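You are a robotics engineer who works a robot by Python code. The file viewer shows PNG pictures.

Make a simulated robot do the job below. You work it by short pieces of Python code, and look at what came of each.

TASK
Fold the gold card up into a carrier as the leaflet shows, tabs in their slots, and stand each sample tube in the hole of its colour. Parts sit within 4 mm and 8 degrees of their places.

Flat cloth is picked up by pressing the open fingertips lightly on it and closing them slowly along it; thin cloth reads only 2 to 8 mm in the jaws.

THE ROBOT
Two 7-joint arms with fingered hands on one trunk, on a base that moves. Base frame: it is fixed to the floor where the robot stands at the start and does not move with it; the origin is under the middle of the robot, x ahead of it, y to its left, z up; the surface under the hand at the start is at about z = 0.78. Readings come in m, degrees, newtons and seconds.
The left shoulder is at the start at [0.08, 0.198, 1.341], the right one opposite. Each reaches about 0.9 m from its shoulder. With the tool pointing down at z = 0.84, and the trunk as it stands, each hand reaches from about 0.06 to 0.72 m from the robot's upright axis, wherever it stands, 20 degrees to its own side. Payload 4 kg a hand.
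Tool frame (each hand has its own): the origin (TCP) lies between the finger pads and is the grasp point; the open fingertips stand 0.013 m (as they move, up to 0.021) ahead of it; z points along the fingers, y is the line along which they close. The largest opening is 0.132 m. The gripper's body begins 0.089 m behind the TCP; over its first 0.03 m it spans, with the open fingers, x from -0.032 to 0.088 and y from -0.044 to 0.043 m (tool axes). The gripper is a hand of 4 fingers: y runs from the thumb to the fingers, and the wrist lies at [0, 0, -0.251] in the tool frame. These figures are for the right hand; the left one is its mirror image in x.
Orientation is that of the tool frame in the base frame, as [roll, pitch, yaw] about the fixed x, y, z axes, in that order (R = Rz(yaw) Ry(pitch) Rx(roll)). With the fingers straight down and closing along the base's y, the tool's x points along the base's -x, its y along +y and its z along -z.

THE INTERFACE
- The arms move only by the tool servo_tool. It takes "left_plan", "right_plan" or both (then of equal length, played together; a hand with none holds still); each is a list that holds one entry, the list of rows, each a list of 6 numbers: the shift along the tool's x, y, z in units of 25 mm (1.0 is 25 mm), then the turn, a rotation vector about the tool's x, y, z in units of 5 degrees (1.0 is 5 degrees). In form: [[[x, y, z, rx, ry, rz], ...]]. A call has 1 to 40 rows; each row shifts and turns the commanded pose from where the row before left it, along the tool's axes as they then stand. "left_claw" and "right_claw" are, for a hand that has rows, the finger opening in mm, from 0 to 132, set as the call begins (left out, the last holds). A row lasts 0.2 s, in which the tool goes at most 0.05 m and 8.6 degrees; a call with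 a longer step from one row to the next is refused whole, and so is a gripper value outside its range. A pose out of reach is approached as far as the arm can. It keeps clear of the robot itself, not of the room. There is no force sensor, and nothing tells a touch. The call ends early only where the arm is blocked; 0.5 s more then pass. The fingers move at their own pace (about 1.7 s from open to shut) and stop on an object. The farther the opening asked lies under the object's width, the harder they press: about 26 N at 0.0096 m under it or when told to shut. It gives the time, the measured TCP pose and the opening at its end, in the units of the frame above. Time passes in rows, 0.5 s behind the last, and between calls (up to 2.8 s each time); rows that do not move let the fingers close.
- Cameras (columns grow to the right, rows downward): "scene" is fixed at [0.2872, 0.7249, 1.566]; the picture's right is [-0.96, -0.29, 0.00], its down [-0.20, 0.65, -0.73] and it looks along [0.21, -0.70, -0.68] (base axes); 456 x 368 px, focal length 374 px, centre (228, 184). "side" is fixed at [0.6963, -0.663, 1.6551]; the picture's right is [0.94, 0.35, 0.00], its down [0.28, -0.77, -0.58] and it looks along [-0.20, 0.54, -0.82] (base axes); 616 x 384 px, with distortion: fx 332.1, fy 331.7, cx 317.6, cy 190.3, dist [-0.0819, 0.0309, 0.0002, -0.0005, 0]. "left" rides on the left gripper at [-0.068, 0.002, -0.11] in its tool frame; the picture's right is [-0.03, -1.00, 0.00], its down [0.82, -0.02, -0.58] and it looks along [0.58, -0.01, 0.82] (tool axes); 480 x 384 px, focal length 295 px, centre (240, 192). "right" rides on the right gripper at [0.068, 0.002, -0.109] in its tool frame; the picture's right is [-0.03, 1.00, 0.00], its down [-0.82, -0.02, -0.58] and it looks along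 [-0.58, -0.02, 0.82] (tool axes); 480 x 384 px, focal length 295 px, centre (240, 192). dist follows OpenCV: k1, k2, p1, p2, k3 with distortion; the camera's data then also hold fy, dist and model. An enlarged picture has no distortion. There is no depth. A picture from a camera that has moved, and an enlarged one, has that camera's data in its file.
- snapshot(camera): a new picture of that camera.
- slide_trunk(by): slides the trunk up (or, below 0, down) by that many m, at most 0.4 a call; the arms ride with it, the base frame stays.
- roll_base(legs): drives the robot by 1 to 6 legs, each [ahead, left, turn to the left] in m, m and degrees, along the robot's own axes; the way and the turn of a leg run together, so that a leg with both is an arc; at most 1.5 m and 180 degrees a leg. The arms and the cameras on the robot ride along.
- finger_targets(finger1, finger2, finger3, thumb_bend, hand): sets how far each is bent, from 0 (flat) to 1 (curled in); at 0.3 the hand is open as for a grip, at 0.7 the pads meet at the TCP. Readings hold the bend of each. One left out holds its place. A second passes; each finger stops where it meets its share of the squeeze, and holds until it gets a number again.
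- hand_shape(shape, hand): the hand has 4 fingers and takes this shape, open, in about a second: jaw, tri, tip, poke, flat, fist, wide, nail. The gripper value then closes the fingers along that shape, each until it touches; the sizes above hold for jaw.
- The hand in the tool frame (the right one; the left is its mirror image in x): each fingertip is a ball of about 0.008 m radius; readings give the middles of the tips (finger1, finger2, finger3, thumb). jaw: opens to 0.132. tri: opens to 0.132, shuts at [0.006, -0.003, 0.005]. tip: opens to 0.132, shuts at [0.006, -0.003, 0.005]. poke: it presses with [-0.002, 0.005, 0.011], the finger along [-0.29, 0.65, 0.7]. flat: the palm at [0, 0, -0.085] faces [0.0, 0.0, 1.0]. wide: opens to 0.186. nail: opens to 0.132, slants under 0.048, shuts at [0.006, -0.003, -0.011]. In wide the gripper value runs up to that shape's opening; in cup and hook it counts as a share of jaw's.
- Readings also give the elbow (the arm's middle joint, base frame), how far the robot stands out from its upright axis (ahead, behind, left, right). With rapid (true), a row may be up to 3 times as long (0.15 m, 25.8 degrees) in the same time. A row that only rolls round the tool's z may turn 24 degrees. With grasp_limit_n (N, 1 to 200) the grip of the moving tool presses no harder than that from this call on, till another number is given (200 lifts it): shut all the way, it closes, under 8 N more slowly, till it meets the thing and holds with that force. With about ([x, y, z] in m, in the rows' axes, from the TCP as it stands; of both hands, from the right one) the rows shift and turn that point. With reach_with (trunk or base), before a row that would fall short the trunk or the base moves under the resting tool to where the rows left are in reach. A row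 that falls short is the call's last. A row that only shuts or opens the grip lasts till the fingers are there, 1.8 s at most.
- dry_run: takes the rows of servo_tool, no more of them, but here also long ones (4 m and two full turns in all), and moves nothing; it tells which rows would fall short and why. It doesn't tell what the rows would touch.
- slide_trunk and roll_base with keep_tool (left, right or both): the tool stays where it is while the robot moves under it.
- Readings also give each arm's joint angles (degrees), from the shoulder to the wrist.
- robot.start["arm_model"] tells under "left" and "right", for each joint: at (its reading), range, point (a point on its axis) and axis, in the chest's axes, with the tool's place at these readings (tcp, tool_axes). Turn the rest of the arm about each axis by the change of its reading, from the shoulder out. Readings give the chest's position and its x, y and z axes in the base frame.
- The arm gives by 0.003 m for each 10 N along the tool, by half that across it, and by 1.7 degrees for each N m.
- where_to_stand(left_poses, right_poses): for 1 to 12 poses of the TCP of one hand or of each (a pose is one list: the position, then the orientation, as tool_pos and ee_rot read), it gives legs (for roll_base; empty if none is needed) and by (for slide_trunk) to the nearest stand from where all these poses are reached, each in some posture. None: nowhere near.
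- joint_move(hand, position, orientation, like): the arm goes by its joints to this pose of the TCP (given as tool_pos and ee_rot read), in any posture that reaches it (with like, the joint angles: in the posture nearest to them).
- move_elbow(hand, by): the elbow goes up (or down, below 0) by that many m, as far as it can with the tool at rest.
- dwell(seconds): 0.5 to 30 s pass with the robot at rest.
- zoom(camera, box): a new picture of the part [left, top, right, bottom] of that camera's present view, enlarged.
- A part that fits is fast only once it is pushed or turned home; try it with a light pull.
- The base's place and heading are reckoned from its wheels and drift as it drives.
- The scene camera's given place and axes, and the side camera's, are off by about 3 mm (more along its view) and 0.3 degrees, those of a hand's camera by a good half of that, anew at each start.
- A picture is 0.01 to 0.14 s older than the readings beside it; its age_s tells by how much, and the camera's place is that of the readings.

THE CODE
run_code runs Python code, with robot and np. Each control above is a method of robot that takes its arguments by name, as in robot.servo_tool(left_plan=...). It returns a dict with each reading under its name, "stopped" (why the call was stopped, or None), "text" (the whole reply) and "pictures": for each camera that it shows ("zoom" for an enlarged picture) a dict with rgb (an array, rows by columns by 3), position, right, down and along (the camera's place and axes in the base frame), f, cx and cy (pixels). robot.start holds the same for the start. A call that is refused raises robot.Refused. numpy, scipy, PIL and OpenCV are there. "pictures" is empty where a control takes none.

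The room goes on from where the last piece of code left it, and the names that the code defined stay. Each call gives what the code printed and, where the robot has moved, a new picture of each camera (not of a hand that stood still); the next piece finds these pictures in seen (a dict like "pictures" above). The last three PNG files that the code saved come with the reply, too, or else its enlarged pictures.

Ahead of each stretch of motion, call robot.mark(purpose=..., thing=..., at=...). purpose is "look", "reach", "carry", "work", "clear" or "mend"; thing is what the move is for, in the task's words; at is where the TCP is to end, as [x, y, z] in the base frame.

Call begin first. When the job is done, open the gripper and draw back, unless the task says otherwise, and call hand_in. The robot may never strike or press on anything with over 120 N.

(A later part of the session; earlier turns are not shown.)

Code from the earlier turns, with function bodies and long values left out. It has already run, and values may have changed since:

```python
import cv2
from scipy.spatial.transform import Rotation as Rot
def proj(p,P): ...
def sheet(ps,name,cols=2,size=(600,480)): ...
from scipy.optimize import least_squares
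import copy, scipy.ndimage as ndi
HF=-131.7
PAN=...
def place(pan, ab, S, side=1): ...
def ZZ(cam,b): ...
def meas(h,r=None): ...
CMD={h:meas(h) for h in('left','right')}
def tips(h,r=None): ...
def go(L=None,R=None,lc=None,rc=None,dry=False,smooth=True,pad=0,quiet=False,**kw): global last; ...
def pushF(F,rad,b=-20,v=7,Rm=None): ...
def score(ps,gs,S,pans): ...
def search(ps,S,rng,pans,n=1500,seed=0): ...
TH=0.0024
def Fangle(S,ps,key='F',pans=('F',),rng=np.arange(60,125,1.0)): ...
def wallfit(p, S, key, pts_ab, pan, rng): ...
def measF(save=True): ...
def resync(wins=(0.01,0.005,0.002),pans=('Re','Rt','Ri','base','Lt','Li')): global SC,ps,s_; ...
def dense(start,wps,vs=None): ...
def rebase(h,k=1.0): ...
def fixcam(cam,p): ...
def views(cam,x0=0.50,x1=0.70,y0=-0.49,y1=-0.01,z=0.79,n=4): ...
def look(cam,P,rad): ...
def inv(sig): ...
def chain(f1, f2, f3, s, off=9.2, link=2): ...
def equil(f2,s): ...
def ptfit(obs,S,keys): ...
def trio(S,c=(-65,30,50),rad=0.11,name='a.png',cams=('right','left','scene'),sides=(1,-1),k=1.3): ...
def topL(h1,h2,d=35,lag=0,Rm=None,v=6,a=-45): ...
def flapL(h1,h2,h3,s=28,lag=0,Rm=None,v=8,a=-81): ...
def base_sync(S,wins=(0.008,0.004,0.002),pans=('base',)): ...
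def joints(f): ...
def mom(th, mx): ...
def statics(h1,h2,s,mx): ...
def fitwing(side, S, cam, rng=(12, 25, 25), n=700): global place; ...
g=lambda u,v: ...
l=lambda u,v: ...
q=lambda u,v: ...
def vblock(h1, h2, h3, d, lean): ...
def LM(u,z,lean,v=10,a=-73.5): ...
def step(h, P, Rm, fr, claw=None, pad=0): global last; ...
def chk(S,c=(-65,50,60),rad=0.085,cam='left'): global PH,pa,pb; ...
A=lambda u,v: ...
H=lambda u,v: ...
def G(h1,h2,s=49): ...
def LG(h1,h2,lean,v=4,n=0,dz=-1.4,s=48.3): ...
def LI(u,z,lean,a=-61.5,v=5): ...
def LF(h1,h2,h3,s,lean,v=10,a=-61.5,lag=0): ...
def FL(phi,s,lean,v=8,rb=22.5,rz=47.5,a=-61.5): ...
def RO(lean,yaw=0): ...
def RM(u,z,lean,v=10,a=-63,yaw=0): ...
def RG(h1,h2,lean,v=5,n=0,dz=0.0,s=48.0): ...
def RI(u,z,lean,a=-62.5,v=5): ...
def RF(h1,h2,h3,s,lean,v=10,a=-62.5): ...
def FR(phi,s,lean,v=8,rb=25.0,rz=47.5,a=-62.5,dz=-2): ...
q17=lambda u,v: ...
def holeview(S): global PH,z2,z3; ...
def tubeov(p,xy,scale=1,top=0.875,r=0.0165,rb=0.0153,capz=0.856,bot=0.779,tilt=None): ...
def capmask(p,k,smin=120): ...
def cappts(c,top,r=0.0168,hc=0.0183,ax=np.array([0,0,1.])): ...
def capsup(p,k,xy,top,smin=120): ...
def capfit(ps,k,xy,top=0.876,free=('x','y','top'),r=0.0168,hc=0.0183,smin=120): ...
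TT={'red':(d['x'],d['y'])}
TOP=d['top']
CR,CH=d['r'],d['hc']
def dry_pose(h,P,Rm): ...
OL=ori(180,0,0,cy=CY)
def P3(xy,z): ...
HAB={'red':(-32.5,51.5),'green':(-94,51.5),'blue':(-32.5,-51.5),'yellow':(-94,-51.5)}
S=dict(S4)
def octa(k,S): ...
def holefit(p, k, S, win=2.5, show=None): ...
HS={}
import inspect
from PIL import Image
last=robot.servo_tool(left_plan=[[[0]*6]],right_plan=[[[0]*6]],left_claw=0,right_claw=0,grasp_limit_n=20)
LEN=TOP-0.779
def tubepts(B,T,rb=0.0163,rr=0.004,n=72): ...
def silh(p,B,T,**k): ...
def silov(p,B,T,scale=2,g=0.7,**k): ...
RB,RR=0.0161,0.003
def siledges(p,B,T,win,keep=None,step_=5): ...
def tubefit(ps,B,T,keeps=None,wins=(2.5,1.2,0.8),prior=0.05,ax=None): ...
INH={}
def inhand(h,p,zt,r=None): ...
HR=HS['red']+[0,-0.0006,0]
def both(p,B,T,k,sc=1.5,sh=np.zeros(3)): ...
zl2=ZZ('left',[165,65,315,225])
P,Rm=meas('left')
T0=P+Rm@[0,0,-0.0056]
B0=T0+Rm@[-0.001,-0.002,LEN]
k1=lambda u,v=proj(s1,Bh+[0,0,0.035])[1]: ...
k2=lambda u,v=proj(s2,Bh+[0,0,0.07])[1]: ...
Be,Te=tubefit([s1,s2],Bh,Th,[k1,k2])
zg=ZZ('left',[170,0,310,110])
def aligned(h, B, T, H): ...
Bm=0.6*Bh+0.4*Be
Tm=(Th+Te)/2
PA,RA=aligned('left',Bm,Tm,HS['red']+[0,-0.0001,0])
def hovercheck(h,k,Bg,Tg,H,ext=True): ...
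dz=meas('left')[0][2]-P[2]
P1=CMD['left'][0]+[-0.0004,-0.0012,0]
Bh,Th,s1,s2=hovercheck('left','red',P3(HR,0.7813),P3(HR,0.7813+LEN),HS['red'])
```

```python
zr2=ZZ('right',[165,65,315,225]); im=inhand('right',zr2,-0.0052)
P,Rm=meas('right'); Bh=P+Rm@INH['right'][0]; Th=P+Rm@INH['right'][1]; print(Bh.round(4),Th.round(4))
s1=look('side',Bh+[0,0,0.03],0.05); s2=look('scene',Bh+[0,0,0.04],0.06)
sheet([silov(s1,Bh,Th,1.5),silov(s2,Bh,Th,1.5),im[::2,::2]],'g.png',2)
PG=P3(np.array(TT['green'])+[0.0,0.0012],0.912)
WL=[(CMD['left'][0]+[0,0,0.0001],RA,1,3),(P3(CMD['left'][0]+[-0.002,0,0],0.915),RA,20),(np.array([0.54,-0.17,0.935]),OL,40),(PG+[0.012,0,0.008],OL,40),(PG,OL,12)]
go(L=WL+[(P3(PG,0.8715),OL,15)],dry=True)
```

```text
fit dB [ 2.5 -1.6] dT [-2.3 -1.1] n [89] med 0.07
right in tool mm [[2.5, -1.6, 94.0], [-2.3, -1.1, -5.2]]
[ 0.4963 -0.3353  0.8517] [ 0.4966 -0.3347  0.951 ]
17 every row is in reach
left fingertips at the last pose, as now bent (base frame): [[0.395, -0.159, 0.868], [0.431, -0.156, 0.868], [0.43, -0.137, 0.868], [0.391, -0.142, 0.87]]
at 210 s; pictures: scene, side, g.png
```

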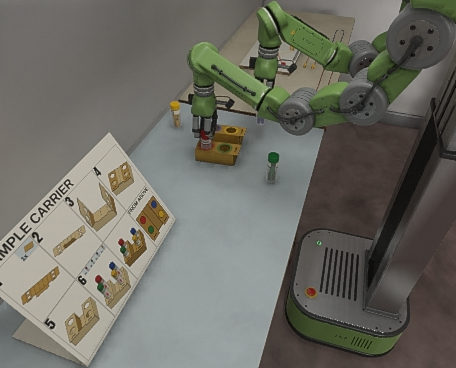

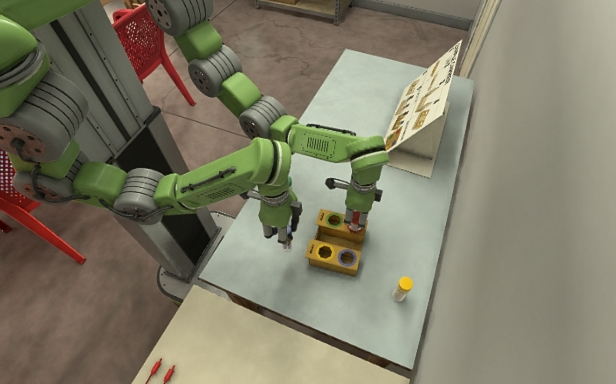

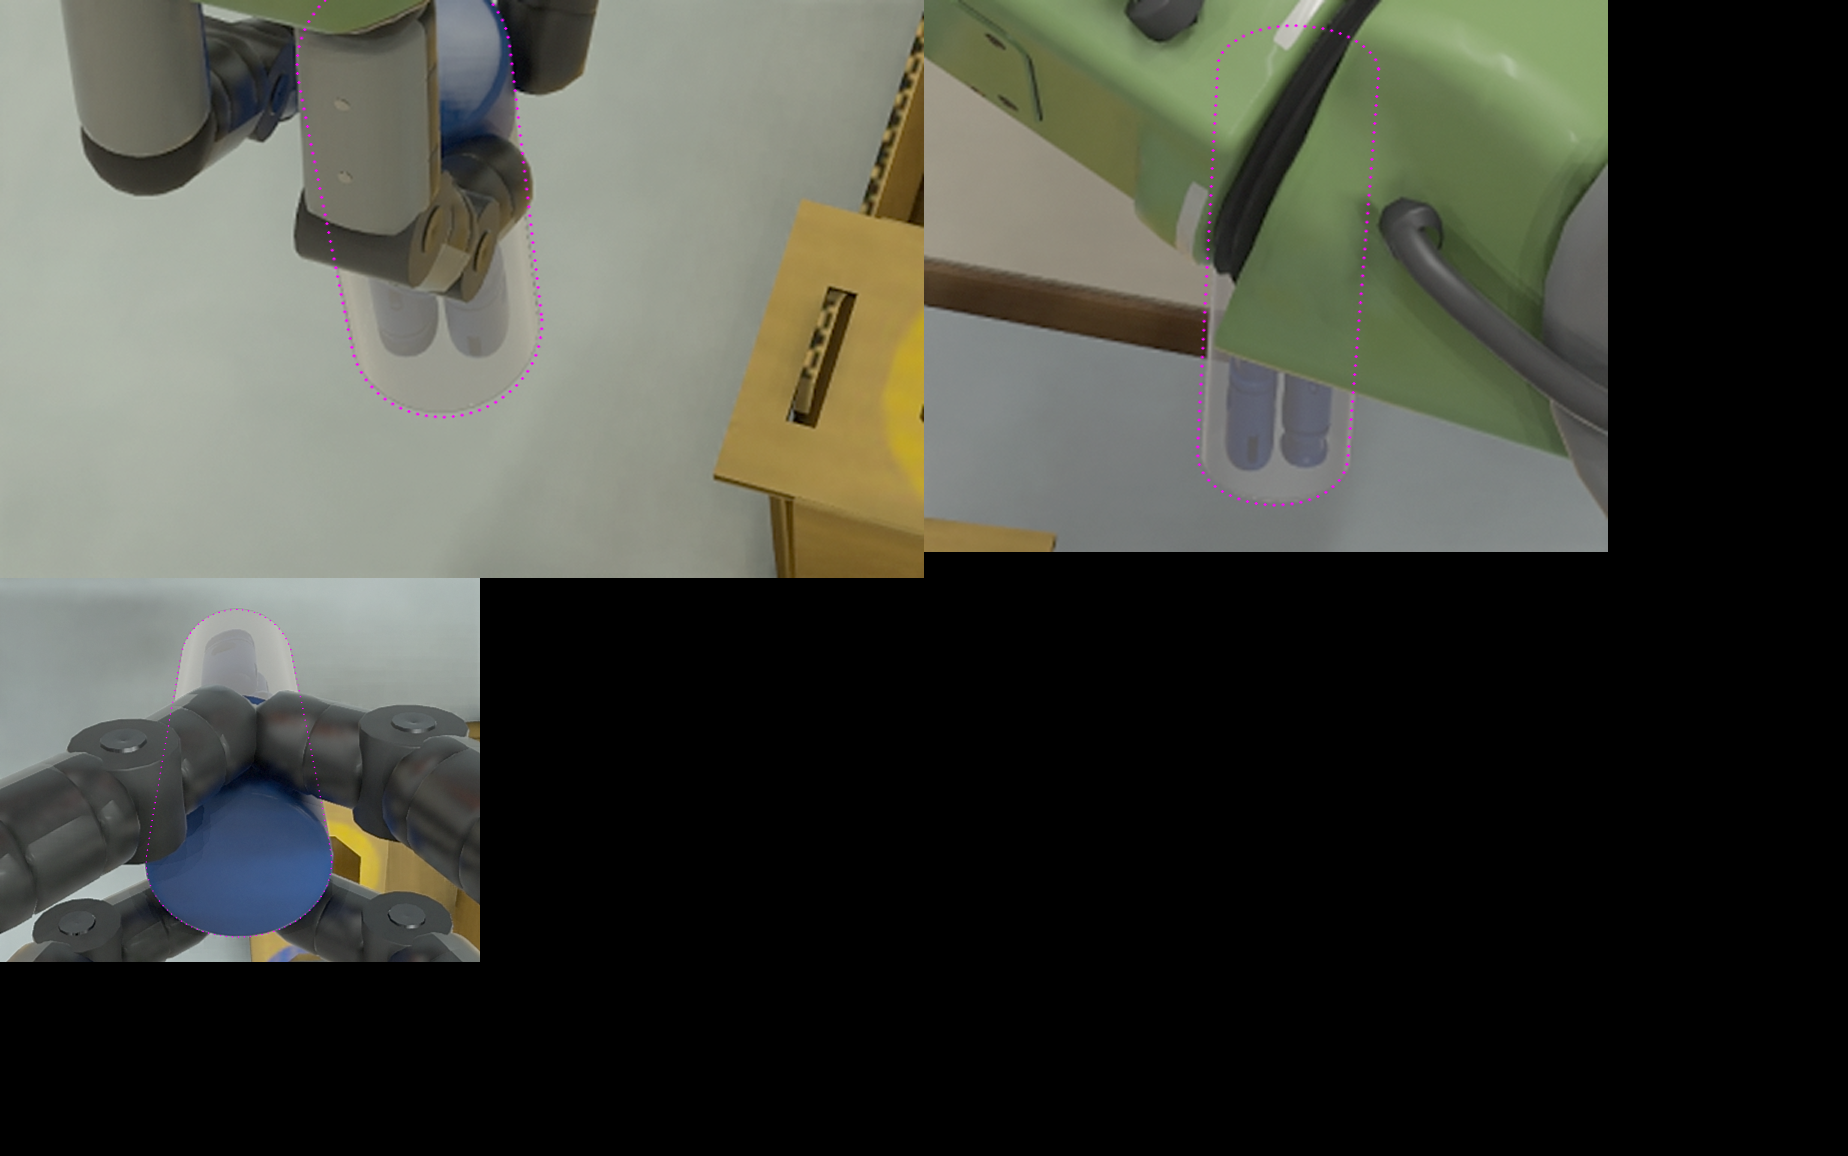

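```python
P0_=CMD['left'][0].copy()
robot.mark(purpose='clear',thing='red sample tube',at=P3(P0_,0.912).tolist())
step('left',P3(P0_,0.912),RA,[0,0,0,0.12,0.4,0.75,1.0],claw=44)
HB=np.array([0.6506,-0.2987,0.8272])
PRh,RRh=aligned('right',Bh,Th,HB); PRh=PRh+[0,0,0.8335-Bh[2]]
robot.mark(purpose='carry',thing='blue sample tube (left hand goes to the green tube)',at=PRh.tolist())
go(L=[(np.array([0.60,-0.184,0.928]),OL,30),(np.array([0.50,-0.163,0.932]),OL,42),(PG+[0.012,-0.002,0.008],OL,36),(PG,OL,10)],
   R=[(np.array([0.53,-0.328,0.947]),RRh,12),(P3(PRh+[-0.012,-0.003,0],0.939),RRh,30),(PRh,RRh,9)])
P,Rm=meas('right')
Bh,Th,s1,s2=hovercheck('right','blue',P+Rm@INH['right'][0],P+Rm@INH['right'][1],HB)
pl_=robot.snapshot(camera='left')['pictures']['left']; dG=capfit([pl_],'green',TT['green'],TOP,free=('x','y'),r=CR,hc=CH); print(TT['green'])
```

```text
None 213.1
left pos [ 0.6434 -0.1945  0.9111] err mm [ 1.8 -1.5 -0.9] rot err [ 0.7  0.1 -0.1] w 0.0449 q [-15.0, 22.0, 31.0, 61.0, 121.0, 147.0, 48.0]
    tips(card mm) [[-50.8, 22.5, 128.5], [-14.8, 20.9, 129.1], [-13.1, 80.6, 127.8], [-48.6, 82.9, 128.2]]
turn [ 0.3 -0.1  0. ] shift [154.   36.1   0. ]
rows 11 t 215.7
left pos [ 0.4122 -0.147   0.9134] err mm [ 0.4 -1.8  1.4] rot err [0.7 0.1 0. ] w 0.0449 q [-19.0, -45.0, 75.0, 88.0, 105.0, 164.0, 38.0]
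    tips(card mm) [[-278.1, 86.5, 130.5], [-242.1, 85.0, 130.4], [-240.5, 144.7, 130.4], [-276.0, 146.9, 131.5]]
right pos [ 0.6472 -0.2981  0.9276] err mm [-1.8  0.8  0.8] rot err [ 0.3 -0.1 -0.1] w 0.0064 q [-17.0, 21.0, 37.0, 56.0, 122.0, 146.0, 46.0]
    tips(card mm) [[-53.5, -42.8, 146.1], [-17.4, -40.4, 147.2], [-18.8, -65.2, 145.8], [-55.9, -53.4, 145.8]]
fit dB [-1.1  0.8] dT [-1.6  0.1] n [89] med 0.06
hand [ 0.6499 -0.2979  0.8336] [ 0.6509 -0.299   0.933 ] hole [ 0.6506 -0.2987  0.8272]
green {'x': 0.4134, 'y': -0.1472} med 0.17 max 5.0
(np.float64(0.4117793477220017), np.float64(-0.14636642110132417))
at 216 s; pictures: scene, right, left, side, g.png
```

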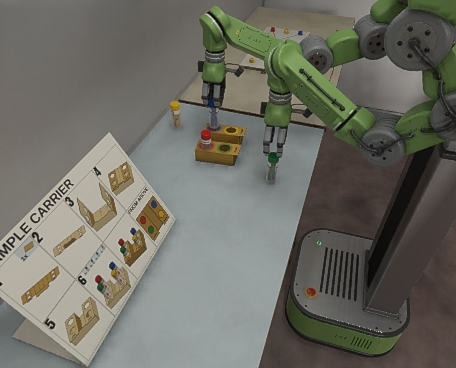

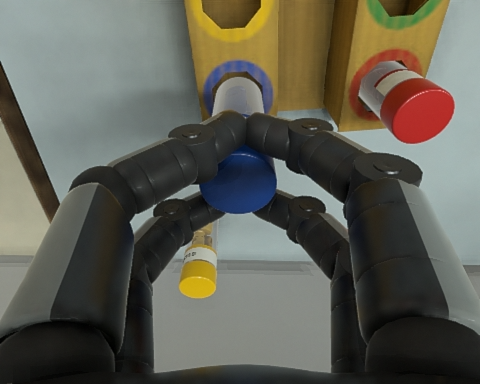

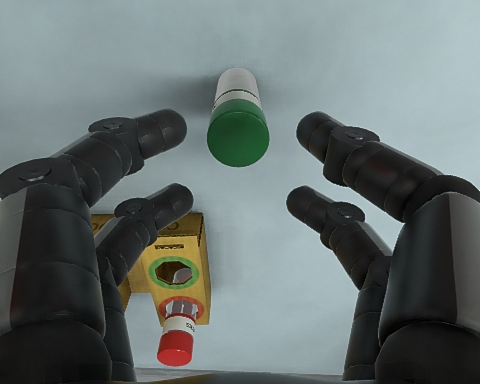

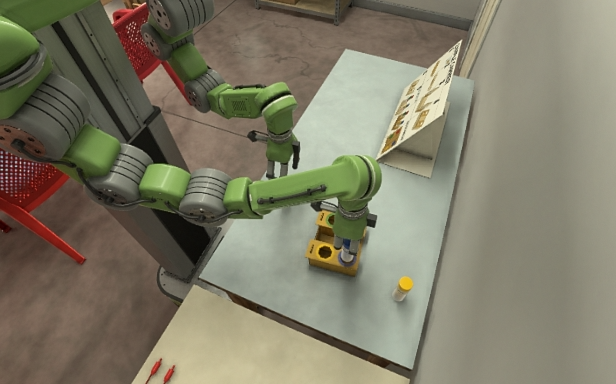

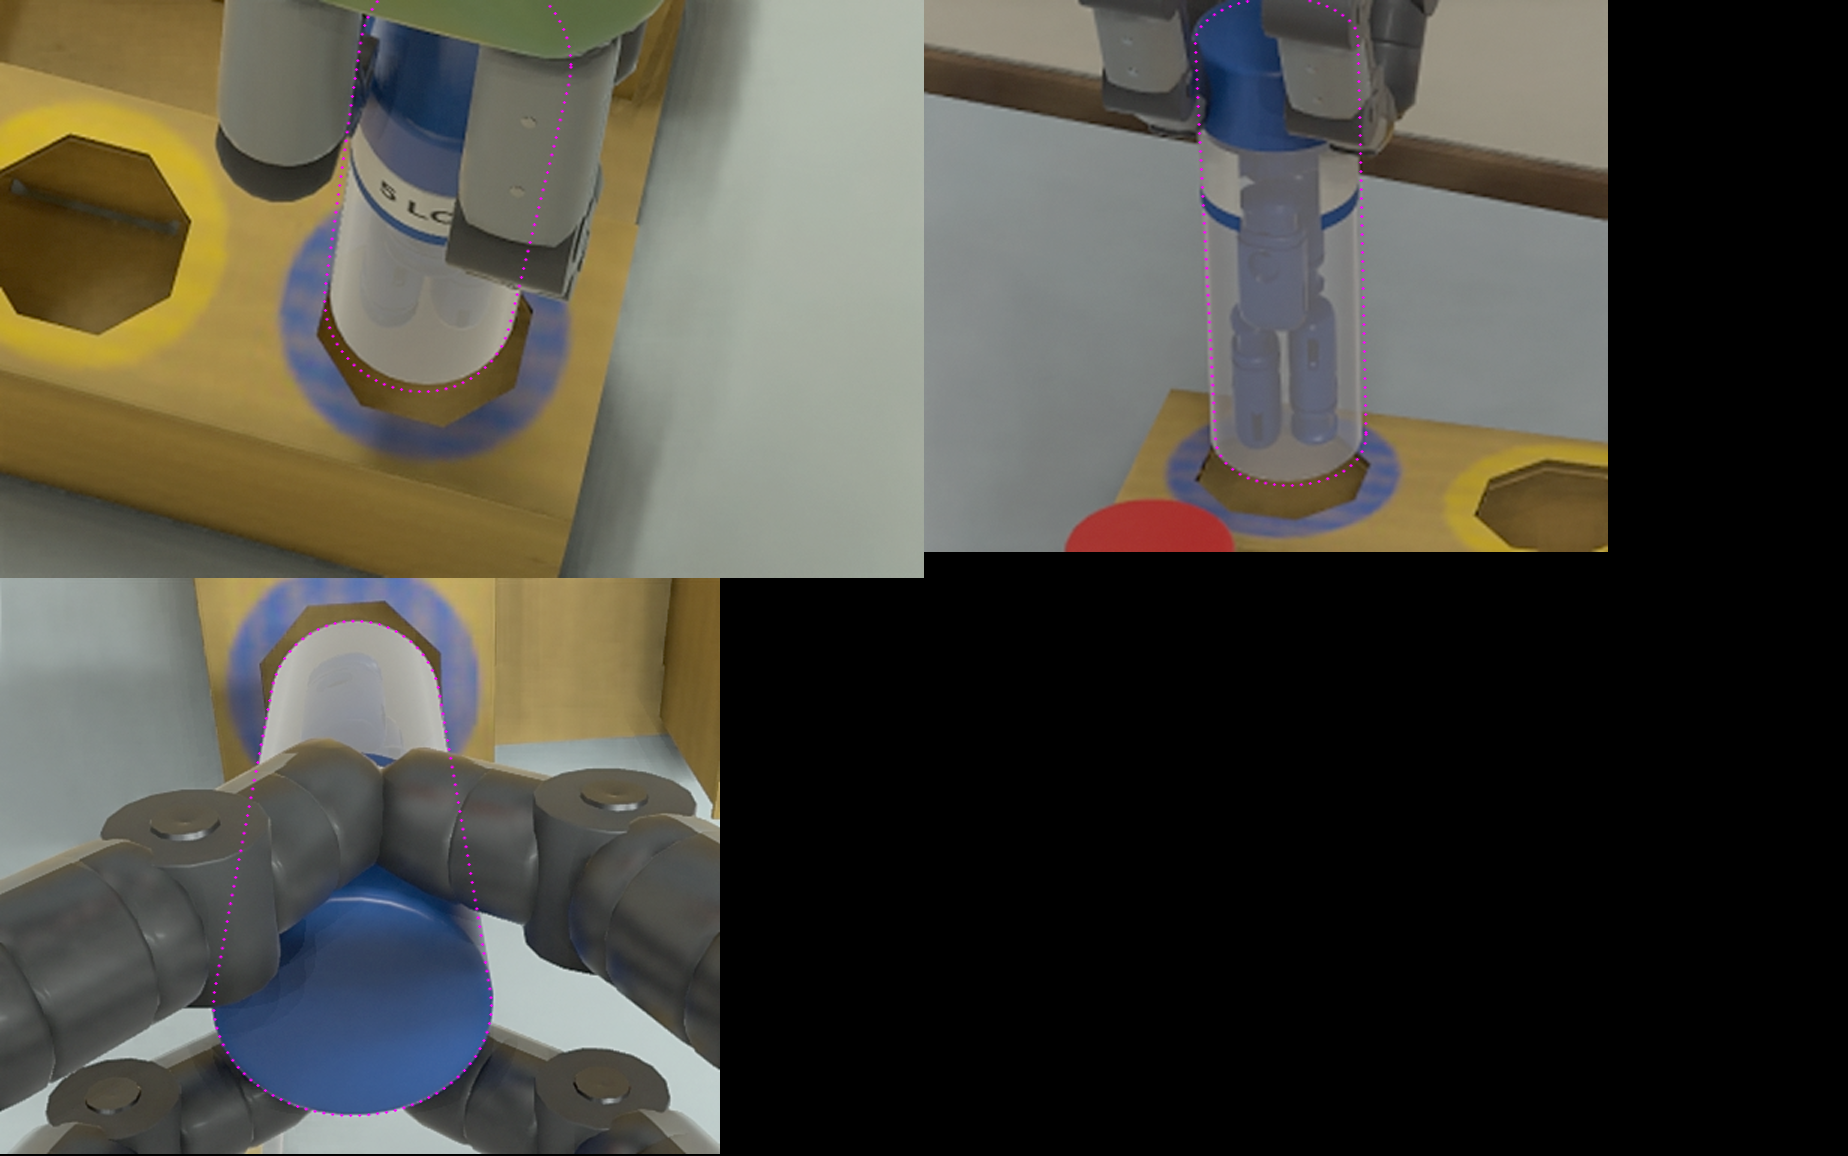

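```python
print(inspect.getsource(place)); print(octa('blue',S).round(4)); print(octa('red',S).round(4)); print(S)
import dis
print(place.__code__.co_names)
```

```text
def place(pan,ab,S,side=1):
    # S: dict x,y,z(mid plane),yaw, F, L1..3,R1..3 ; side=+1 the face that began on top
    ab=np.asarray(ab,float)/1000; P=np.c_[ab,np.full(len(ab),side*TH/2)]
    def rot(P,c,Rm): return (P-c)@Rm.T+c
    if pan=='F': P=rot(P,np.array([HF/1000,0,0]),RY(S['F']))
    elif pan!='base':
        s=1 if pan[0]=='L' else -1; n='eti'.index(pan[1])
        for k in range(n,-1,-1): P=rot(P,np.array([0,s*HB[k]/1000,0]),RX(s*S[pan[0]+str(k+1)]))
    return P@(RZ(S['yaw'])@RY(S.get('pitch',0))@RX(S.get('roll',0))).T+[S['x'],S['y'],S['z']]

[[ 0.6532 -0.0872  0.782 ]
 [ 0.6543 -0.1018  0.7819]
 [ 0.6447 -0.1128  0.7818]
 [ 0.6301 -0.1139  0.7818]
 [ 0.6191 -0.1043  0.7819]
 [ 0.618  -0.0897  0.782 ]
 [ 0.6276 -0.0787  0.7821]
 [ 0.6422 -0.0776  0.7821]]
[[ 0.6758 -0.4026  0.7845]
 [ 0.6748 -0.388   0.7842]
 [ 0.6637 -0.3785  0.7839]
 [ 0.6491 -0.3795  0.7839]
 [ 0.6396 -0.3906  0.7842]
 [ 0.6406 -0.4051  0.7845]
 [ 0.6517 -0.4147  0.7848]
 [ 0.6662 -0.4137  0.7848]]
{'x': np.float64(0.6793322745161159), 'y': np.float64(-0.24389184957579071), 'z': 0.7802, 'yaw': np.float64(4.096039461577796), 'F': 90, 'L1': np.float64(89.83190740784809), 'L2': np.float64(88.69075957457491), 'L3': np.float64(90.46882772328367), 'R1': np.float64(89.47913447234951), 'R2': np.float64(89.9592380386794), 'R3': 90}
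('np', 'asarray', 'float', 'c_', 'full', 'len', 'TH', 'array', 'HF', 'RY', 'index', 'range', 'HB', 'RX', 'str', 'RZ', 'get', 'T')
at 216 s; pictures: none, as the robot has not moved
```

```python
HBLUE=HB.copy()
for k in PAN: print(k,[np.round(l,2).tolist() for l in PAN[k]][:2])
print(TH,HF,HAB)
used=set()
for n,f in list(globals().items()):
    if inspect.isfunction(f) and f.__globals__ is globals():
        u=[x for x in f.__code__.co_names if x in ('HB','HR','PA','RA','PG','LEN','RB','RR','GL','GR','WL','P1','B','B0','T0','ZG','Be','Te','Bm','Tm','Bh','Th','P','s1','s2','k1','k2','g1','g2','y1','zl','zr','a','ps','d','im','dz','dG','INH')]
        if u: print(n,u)
```

```text
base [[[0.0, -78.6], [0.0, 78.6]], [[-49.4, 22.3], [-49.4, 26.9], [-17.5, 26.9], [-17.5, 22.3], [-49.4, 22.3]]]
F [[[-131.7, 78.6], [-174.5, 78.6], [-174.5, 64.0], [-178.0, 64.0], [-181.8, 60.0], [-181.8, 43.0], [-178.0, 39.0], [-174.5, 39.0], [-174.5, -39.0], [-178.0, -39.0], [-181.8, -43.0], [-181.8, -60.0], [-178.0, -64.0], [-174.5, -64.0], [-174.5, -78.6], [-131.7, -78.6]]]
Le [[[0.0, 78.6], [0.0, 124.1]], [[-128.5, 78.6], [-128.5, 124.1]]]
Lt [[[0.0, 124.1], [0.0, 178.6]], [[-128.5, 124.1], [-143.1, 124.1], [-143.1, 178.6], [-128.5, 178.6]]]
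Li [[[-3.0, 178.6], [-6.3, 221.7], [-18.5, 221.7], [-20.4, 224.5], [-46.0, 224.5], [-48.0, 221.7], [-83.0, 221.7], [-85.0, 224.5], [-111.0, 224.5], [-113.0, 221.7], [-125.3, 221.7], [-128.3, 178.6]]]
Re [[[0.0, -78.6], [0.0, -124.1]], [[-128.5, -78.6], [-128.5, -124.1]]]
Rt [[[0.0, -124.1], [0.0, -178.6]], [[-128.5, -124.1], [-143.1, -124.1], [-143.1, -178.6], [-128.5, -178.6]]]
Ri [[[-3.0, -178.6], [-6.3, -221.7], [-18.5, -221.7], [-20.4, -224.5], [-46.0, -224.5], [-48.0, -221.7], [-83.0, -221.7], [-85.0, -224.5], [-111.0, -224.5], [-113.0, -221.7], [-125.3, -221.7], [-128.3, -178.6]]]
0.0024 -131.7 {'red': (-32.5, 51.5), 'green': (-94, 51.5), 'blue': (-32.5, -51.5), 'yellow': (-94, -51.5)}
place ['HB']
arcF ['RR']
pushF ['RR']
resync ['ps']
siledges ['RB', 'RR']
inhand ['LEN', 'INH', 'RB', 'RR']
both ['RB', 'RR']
at 216 s; pictures: none, as the robot has not moved
```

```python
HB=[78.6,124.1,178.6]
for k in HS: print(k,octa(k,S).mean(0).round(4),HS[k].round(4))
def relfit(h,k,Bh,Th):
    # hole centre as each camera sees it, from the near edges that the tube leaves free
    z=ZZ(h,[175,45,305,150]); c=octa(k,S).mean(0); s1=look('side',c+[0,0,0.03],0.05); s2=look('scene',c+[0,0,0.04],0.06)
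    V=octa(k,S); res={}
    for nm,p in(('hand',z),('side',s1),('scene',s2)):
        hull=silh(p,Bh,Th,rb=RB+0.0012,rr=RR).astype(np.float32)
        lab=ndi.gaussian_filter(cv2.cvtColor(p['rgb'],cv2.COLOR_RGB2LAB).astype(float),(.7,.7,0)); A_=[];B_=[]
        for i in range(8):
            a_,b_=V[i],V[(i+1)%8]; n=np.cross(b_-a_,[0,0,1]); n/=np.linalg.norm(n); n*=np.sign(n@(a_-c))
            for f in np.linspace(.15,.85,6):
                ts=np.linspace(3,-2.5,56)/1000; uv=proj(p,a_+(b_-a_)*f+ts[:,None]*n)
                ok=np.array([cv2.pointPolygonTest(hull,(float(u),float(v)),False)<0 for u,v in uv])
                if ok.sum()<30 or uv.min()<1 or uv[:,1].max()>lab.shape[0]-1: continue
                uv=uv[ok]; ts=ts[ok]; v=np.array([ndi.map_coordinates(lab[...,j],[uv[:,1]-.5,uv[:,0]-.5],order=1) for j in range(3)]).T
                g=np.linalg.norm(np.gradient(v,axis=0),axis=1); j=np.argmax(g)
                if 0<j<len(g)-1 and g[j]>1.2: A_.append(n[:2]); B_.append(ts[j]*1000)
        if len(B_)<4: continue
        A_=np.array(A_);B_=np.array(B_); r=least_squares(lambda x:np.r_[A_@x-B_,0.05*x],np.zeros(2),loss='cauchy',f_scale=0.3); res[nm]=c+np.r_[r.x,0]/1000
        print(nm,'hole',res[nm].round(4),'n',len(B_),'med',np.median(abs(r.fun)).round(2))
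    k1=lambda u,v=proj(s1,Bh+[0,0,0.035])[1]:u[1]>v
    k2=lambda u,v=proj(s2,Bh+[0,0,0.07])[1]:u[1]>v
    Be,Te=tubefit([s1,s2],Bh,Th,[k1,k2]); print('ext',Be.round(4),Te.round(4),'hand',Bh.round(4),Th.round(4))
    sheet([both(s1,Be,Te,k,sh=res.get('side',c)-c),both(s2,Be,Te,k,sh=res.get('scene',c)-c),both(z,Bh,Th,k,sh=res.get('hand',c)-c)],'g.png',2)
    return res,Be,Te
res,Be,Te=relfit('right','blue',Bh,Th)
```

```text
red [ 0.6432 -0.1947  0.8276] [ 0.6436 -0.1948  0.8276]
green [ 0.5819 -0.1991  0.8276] [ 0.5823 -0.1991  0.8276]
blue [ 0.6506 -0.298   0.8272] [ 0.651  -0.2979  0.8272]
yellow [ 0.5893 -0.3024  0.8272] [ 0.5896 -0.3022  0.8272]
hand hole [ 0.651  -0.2984  0.8272] n 22 med 0.03
side hole [ 0.6518 -0.2973  0.8272] n 25 med 0.04
scene hole [ 0.6521 -0.2985  0.8272] n 30 med 0.07
fit dB [0.5 1.5] dT [0.7 0.8] n [49, 65] med 0.11
ext [ 0.6504 -0.2964  0.8336] [ 0.6515 -0.2982  0.933 ] hand [ 0.6499 -0.2979  0.8336] [ 0.6509 -0.299   0.933 ]
at 216 s; pictures: g.png
```

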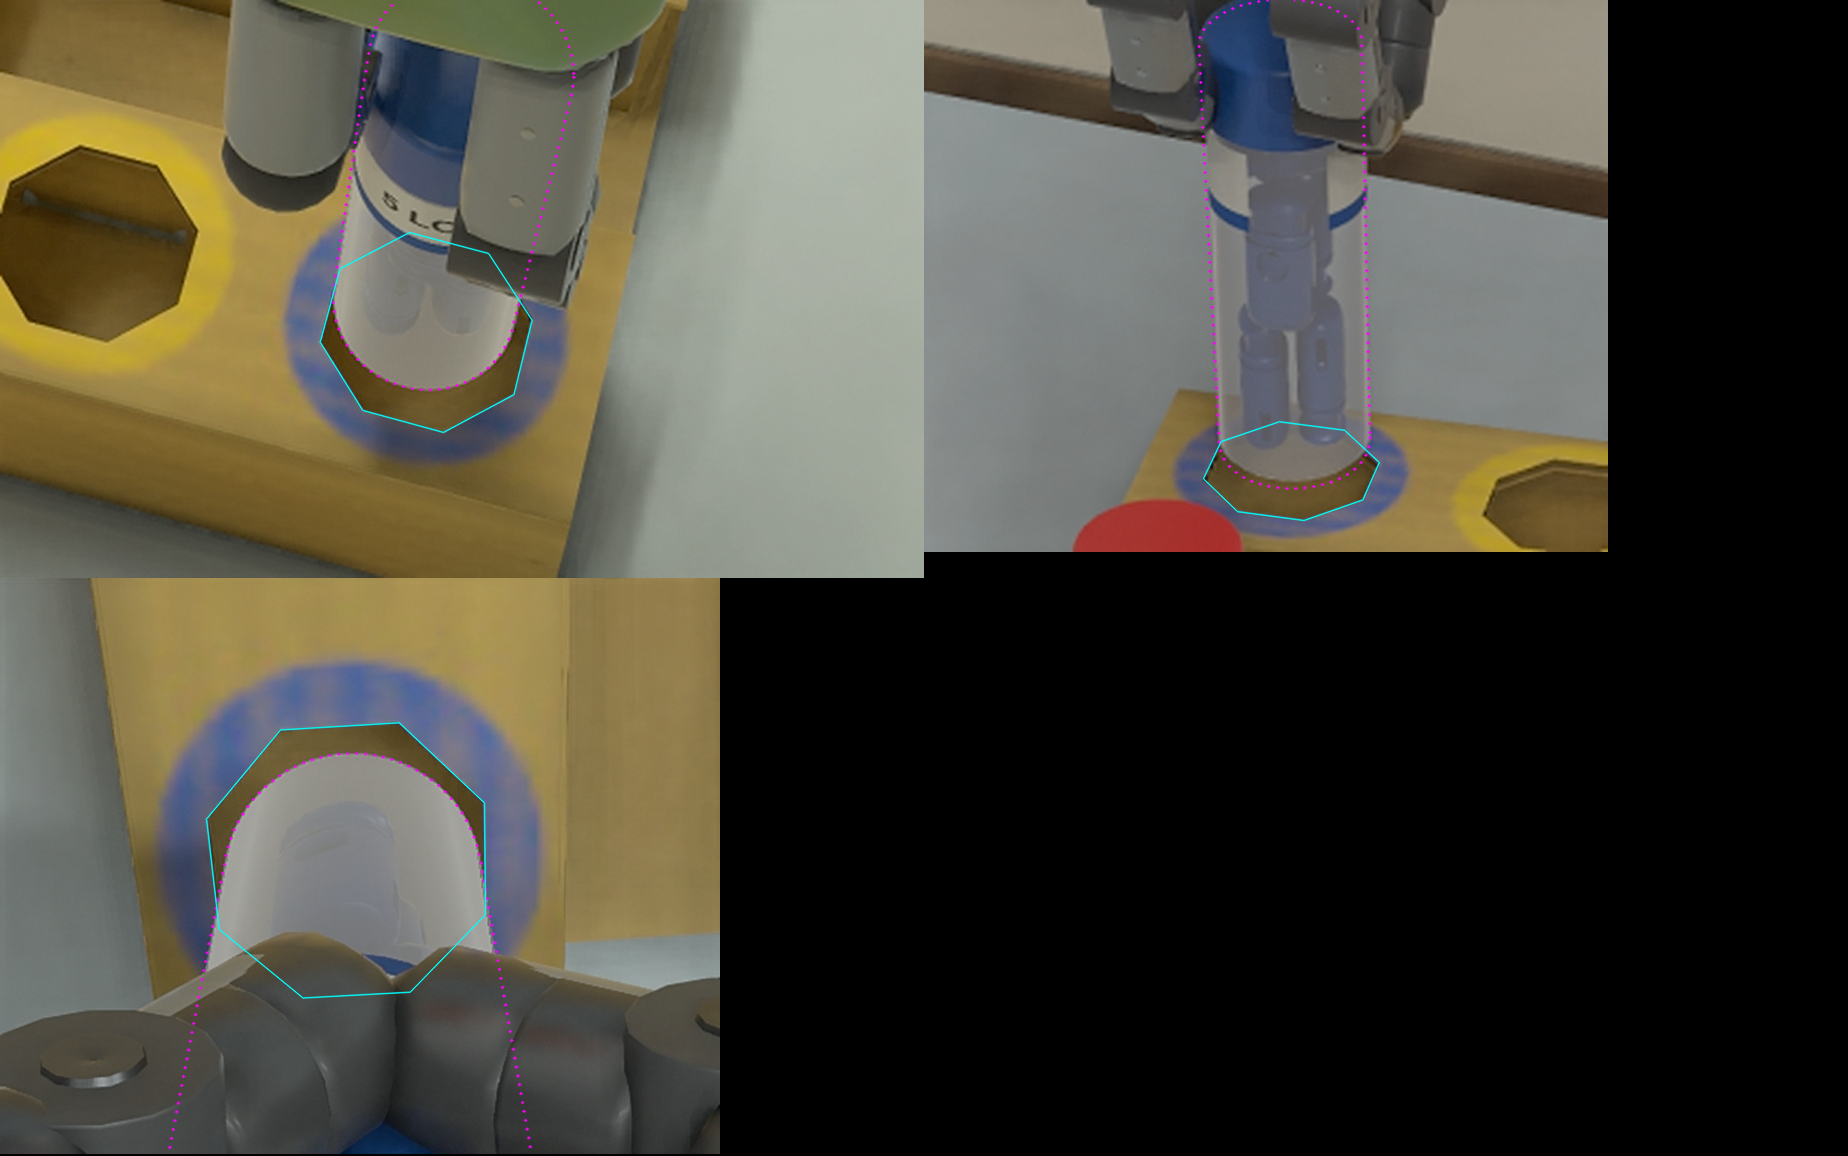

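```python
PA,RA=aligned('right',Bh,Th,Bh+[0.0013,-0.0006,0])
GL=P3(CMD['left'][0]+[0.0004,0,0],0.8715)
robot.mark(purpose='carry',thing='blue sample tube (left hand reaches the green tube)',at=(PA+[0,0,-0.052]).tolist())
z0=meas('right')[0][2]
go(R=[(PA+[0,0,-0.002],RA,3,2),(PA+[0,0,-0.014],RA,5)],L=[(GL,OL,12)])
dz=meas('right')[0][2]-z0
Bh,Th,s1,s2=hovercheck('right','blue',P3(HBLUE,Bh[2]+dz),P3(HBLUE,Th[2]+dz),HBLUE)
pl_=robot.snapshot(camera='left')['pictures']['left']; dG=capfit([pl_],'green',TT['green'],TOP,free=('x','y'),r=CR,hc=CH); print(tips('left').mean(0).round(4))
```

```text
turn [-0.6 -0.6  0. ] shift [ 0.4  0.4 -0. ]
rows 7 t 217.5
left pos [ 0.4134 -0.146   0.8709] err mm [ 1.2 -0.8 -0.6] rot err [0.7 0.2 0.1] w 0.0449 q [-19.0, -37.0, 59.0, 94.0, 111.0, 157.0, 44.0]
    tips(card mm) [[-276.7, 87.4, 88.0], [-240.8, 85.9, 87.9], [-239.3, 145.6, 87.9], [-274.8, 147.7, 89.0]]
right pos [ 0.6494 -0.2974  0.9128] err mm [-0.   1.1  0. ] rot err [ 0.1 -0.3 -0.2] w 0.0064 q [-18.0, 22.0, 34.0, 58.0, 124.0, 142.0, 49.0]
    tips(card mm) [[-51.2, -42.3, 131.0], [-15.1, -39.9, 132.4], [-16.5, -64.7, 131.4], [-53.6, -52.9, 130.8]]
fit dB [-2.1  0.3] dT [-2.8  0.5] n [88] med 0.06
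hand [ 0.6527 -0.2983  0.819 ] [ 0.6533 -0.2981  0.9183] hole [ 0.6506 -0.2987  0.8272]
green {'x': 0.4128, 'y': -0.1487} med 0.17 max 6.0
[ 0.4138 -0.1459  0.8657]
at 218 s; pictures: scene, right, left, side, g.png
```

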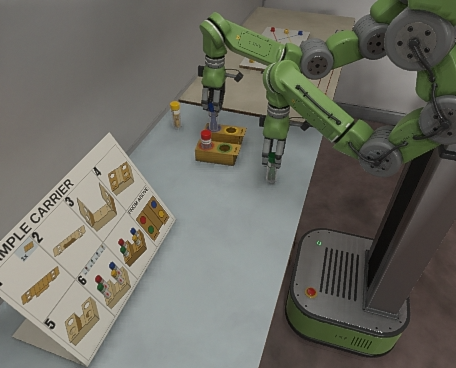

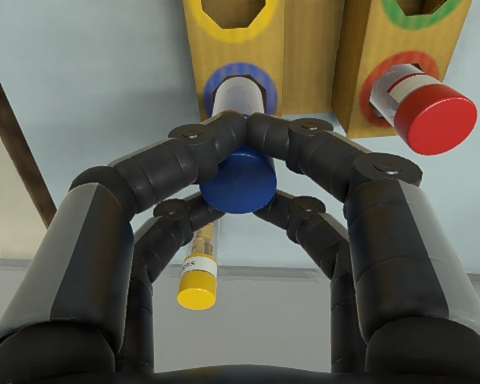

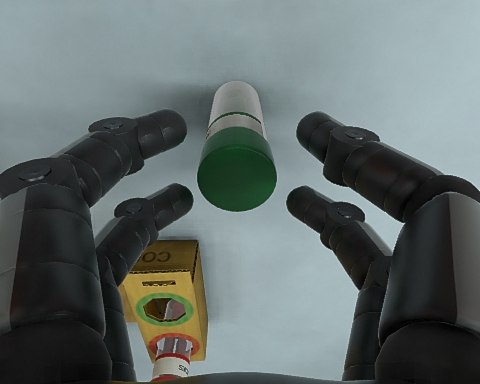

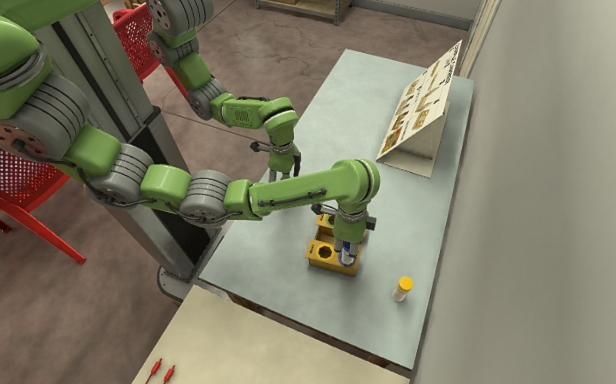

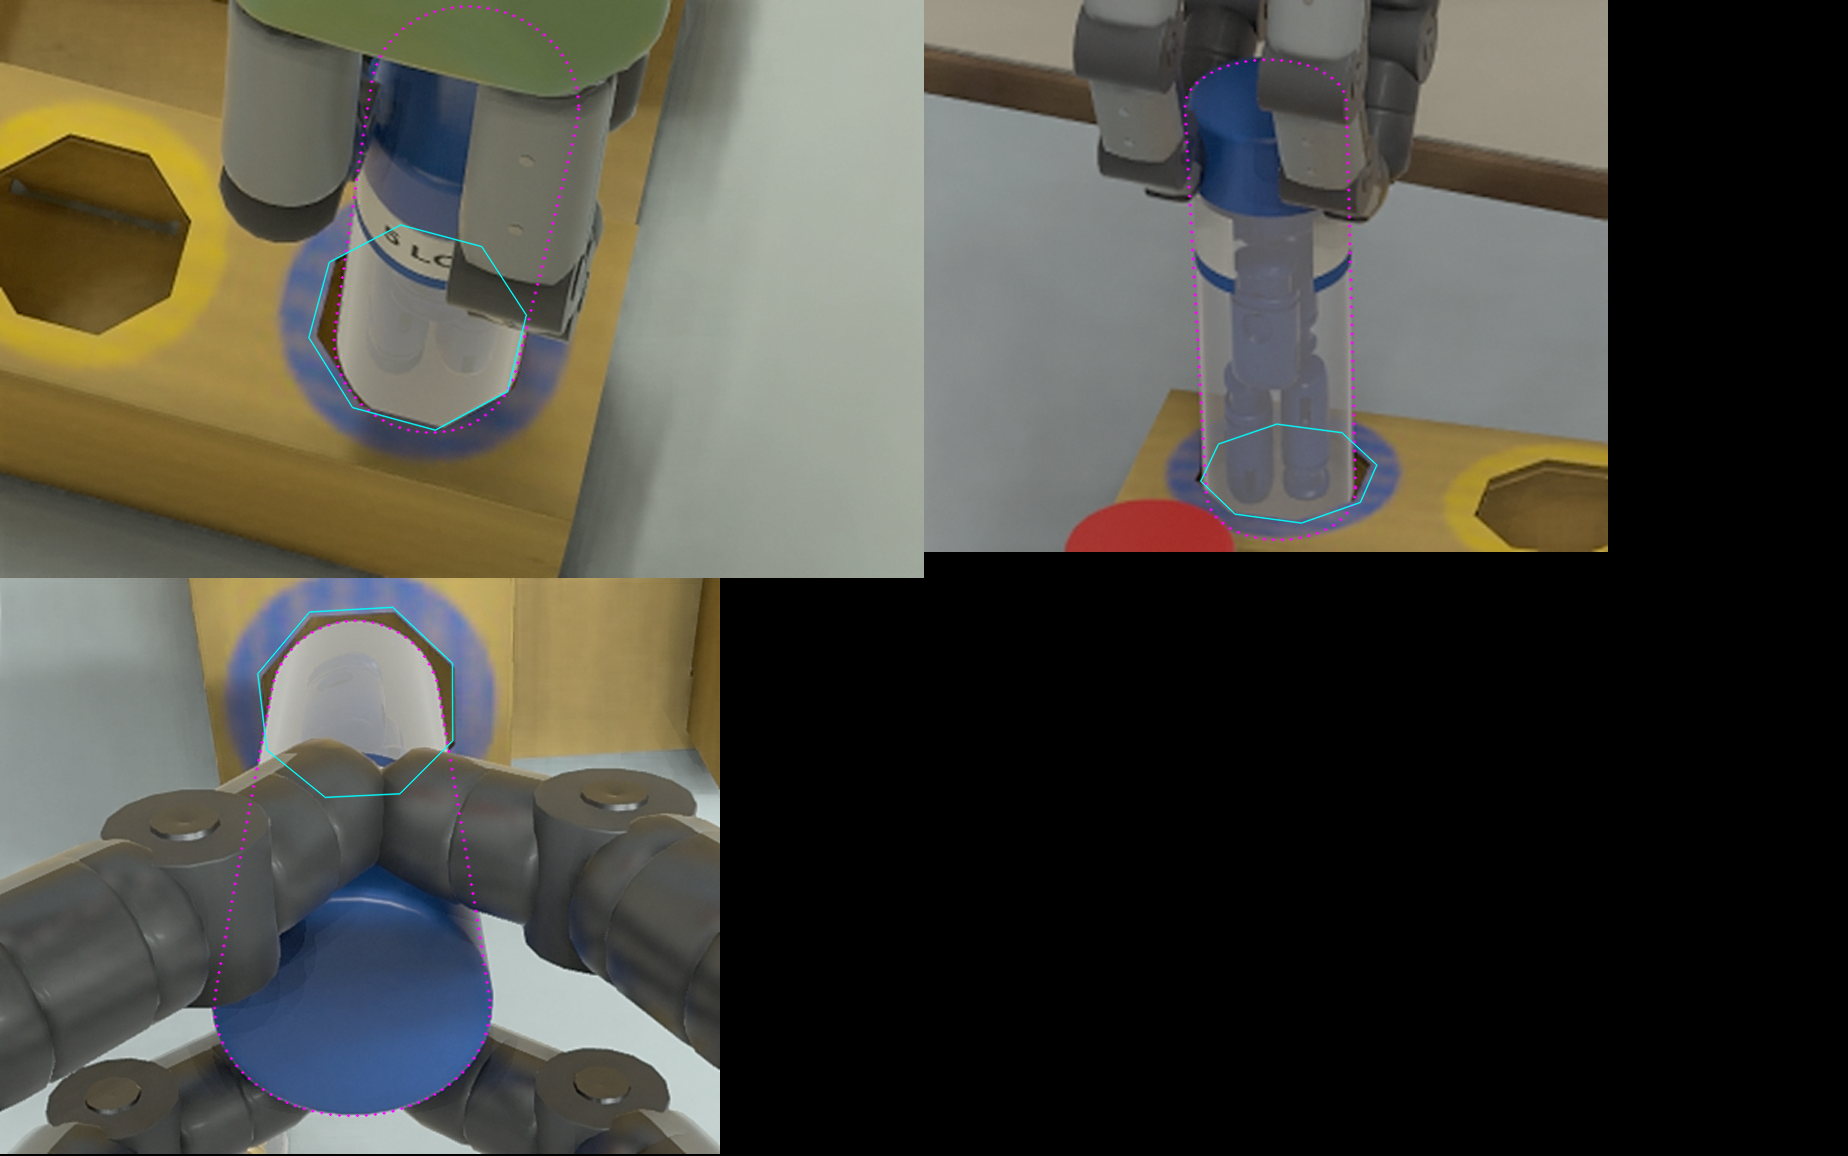

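```python
P1=CMD['right'][0]+[-0.0009,0.0002,0]
go(R=[(P3(P1,0.902),RA,8),(P3(P1,0.880),RA,11),(P3(P1,0.8744),RA,4)],L=[(GL+[0,-0.0005,0],OL,1)],lc=0)
Bh,Th,s1,s2=hovercheck('right','blue',P3(HBLUE,0.7813),P3(HBLUE,0.7813+LEN),HBLUE)
print(last['left_fingertips'],last['left_bend'])
zl2=ZZ('left',[165,65,315,225]); Image.fromarray(inhand('left',zl2,-(TOP-meas('left')[0][2]))).save('h.png')
```

```text
rows 7 t 219.4
left pos [ 0.4121 -0.1457  0.8738] err mm [-0.1 -0.   2.3] rot err [0.7 0.2 0.1] w 0.0115 q [-19.0, -37.0, 59.0, 94.0, 111.0, 157.0, 44.0]
    tips(card mm) [[-278.1, 103.0, 91.4], [-241.5, 109.2, 94.3], [-241.4, 121.5, 94.7], [-279.3, 127.4, 92.4]]
right pos [ 0.6482 -0.2967  0.8761] err mm [-0.3  1.6  1.7] rot err [ 0.1 -0.1 -0.2] w 0.0064 q [-18.0, 22.0, 28.0, 59.0, 129.0, 134.0, 55.0]
    tips(card mm) [[-52.4, -41.5, 94.3], [-16.3, -39.1, 95.7], [-17.7, -63.9, 94.7], [-54.8, -52.1, 94.2]]
fit dB [-1.1  0.2] dT [0.5 0.6] n [57] med 0.07
hand [ 0.6517 -0.2985  0.7814] [ 0.6501 -0.2981  0.8804] hole [ 0.6506 -0.2987  0.8272]
[[-0.0182, 0.0146, 0.0048], [0.0182, 0.0074, 0.0018], [0.018, -0.0049, 0.0016], [-0.02, -0.0098, 0.0041]] [0.67, 0.71, 0.72, 0.67]
fit dB [2.6 3. ] dT [1.8 2.5] n [83] med 0.07
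left in tool mm [[2.6, 3.0, 94.8], [1.8, 2.5, -4.4]]
at 219 s; pictures: scene, right, left, side, g.png, h.png
```

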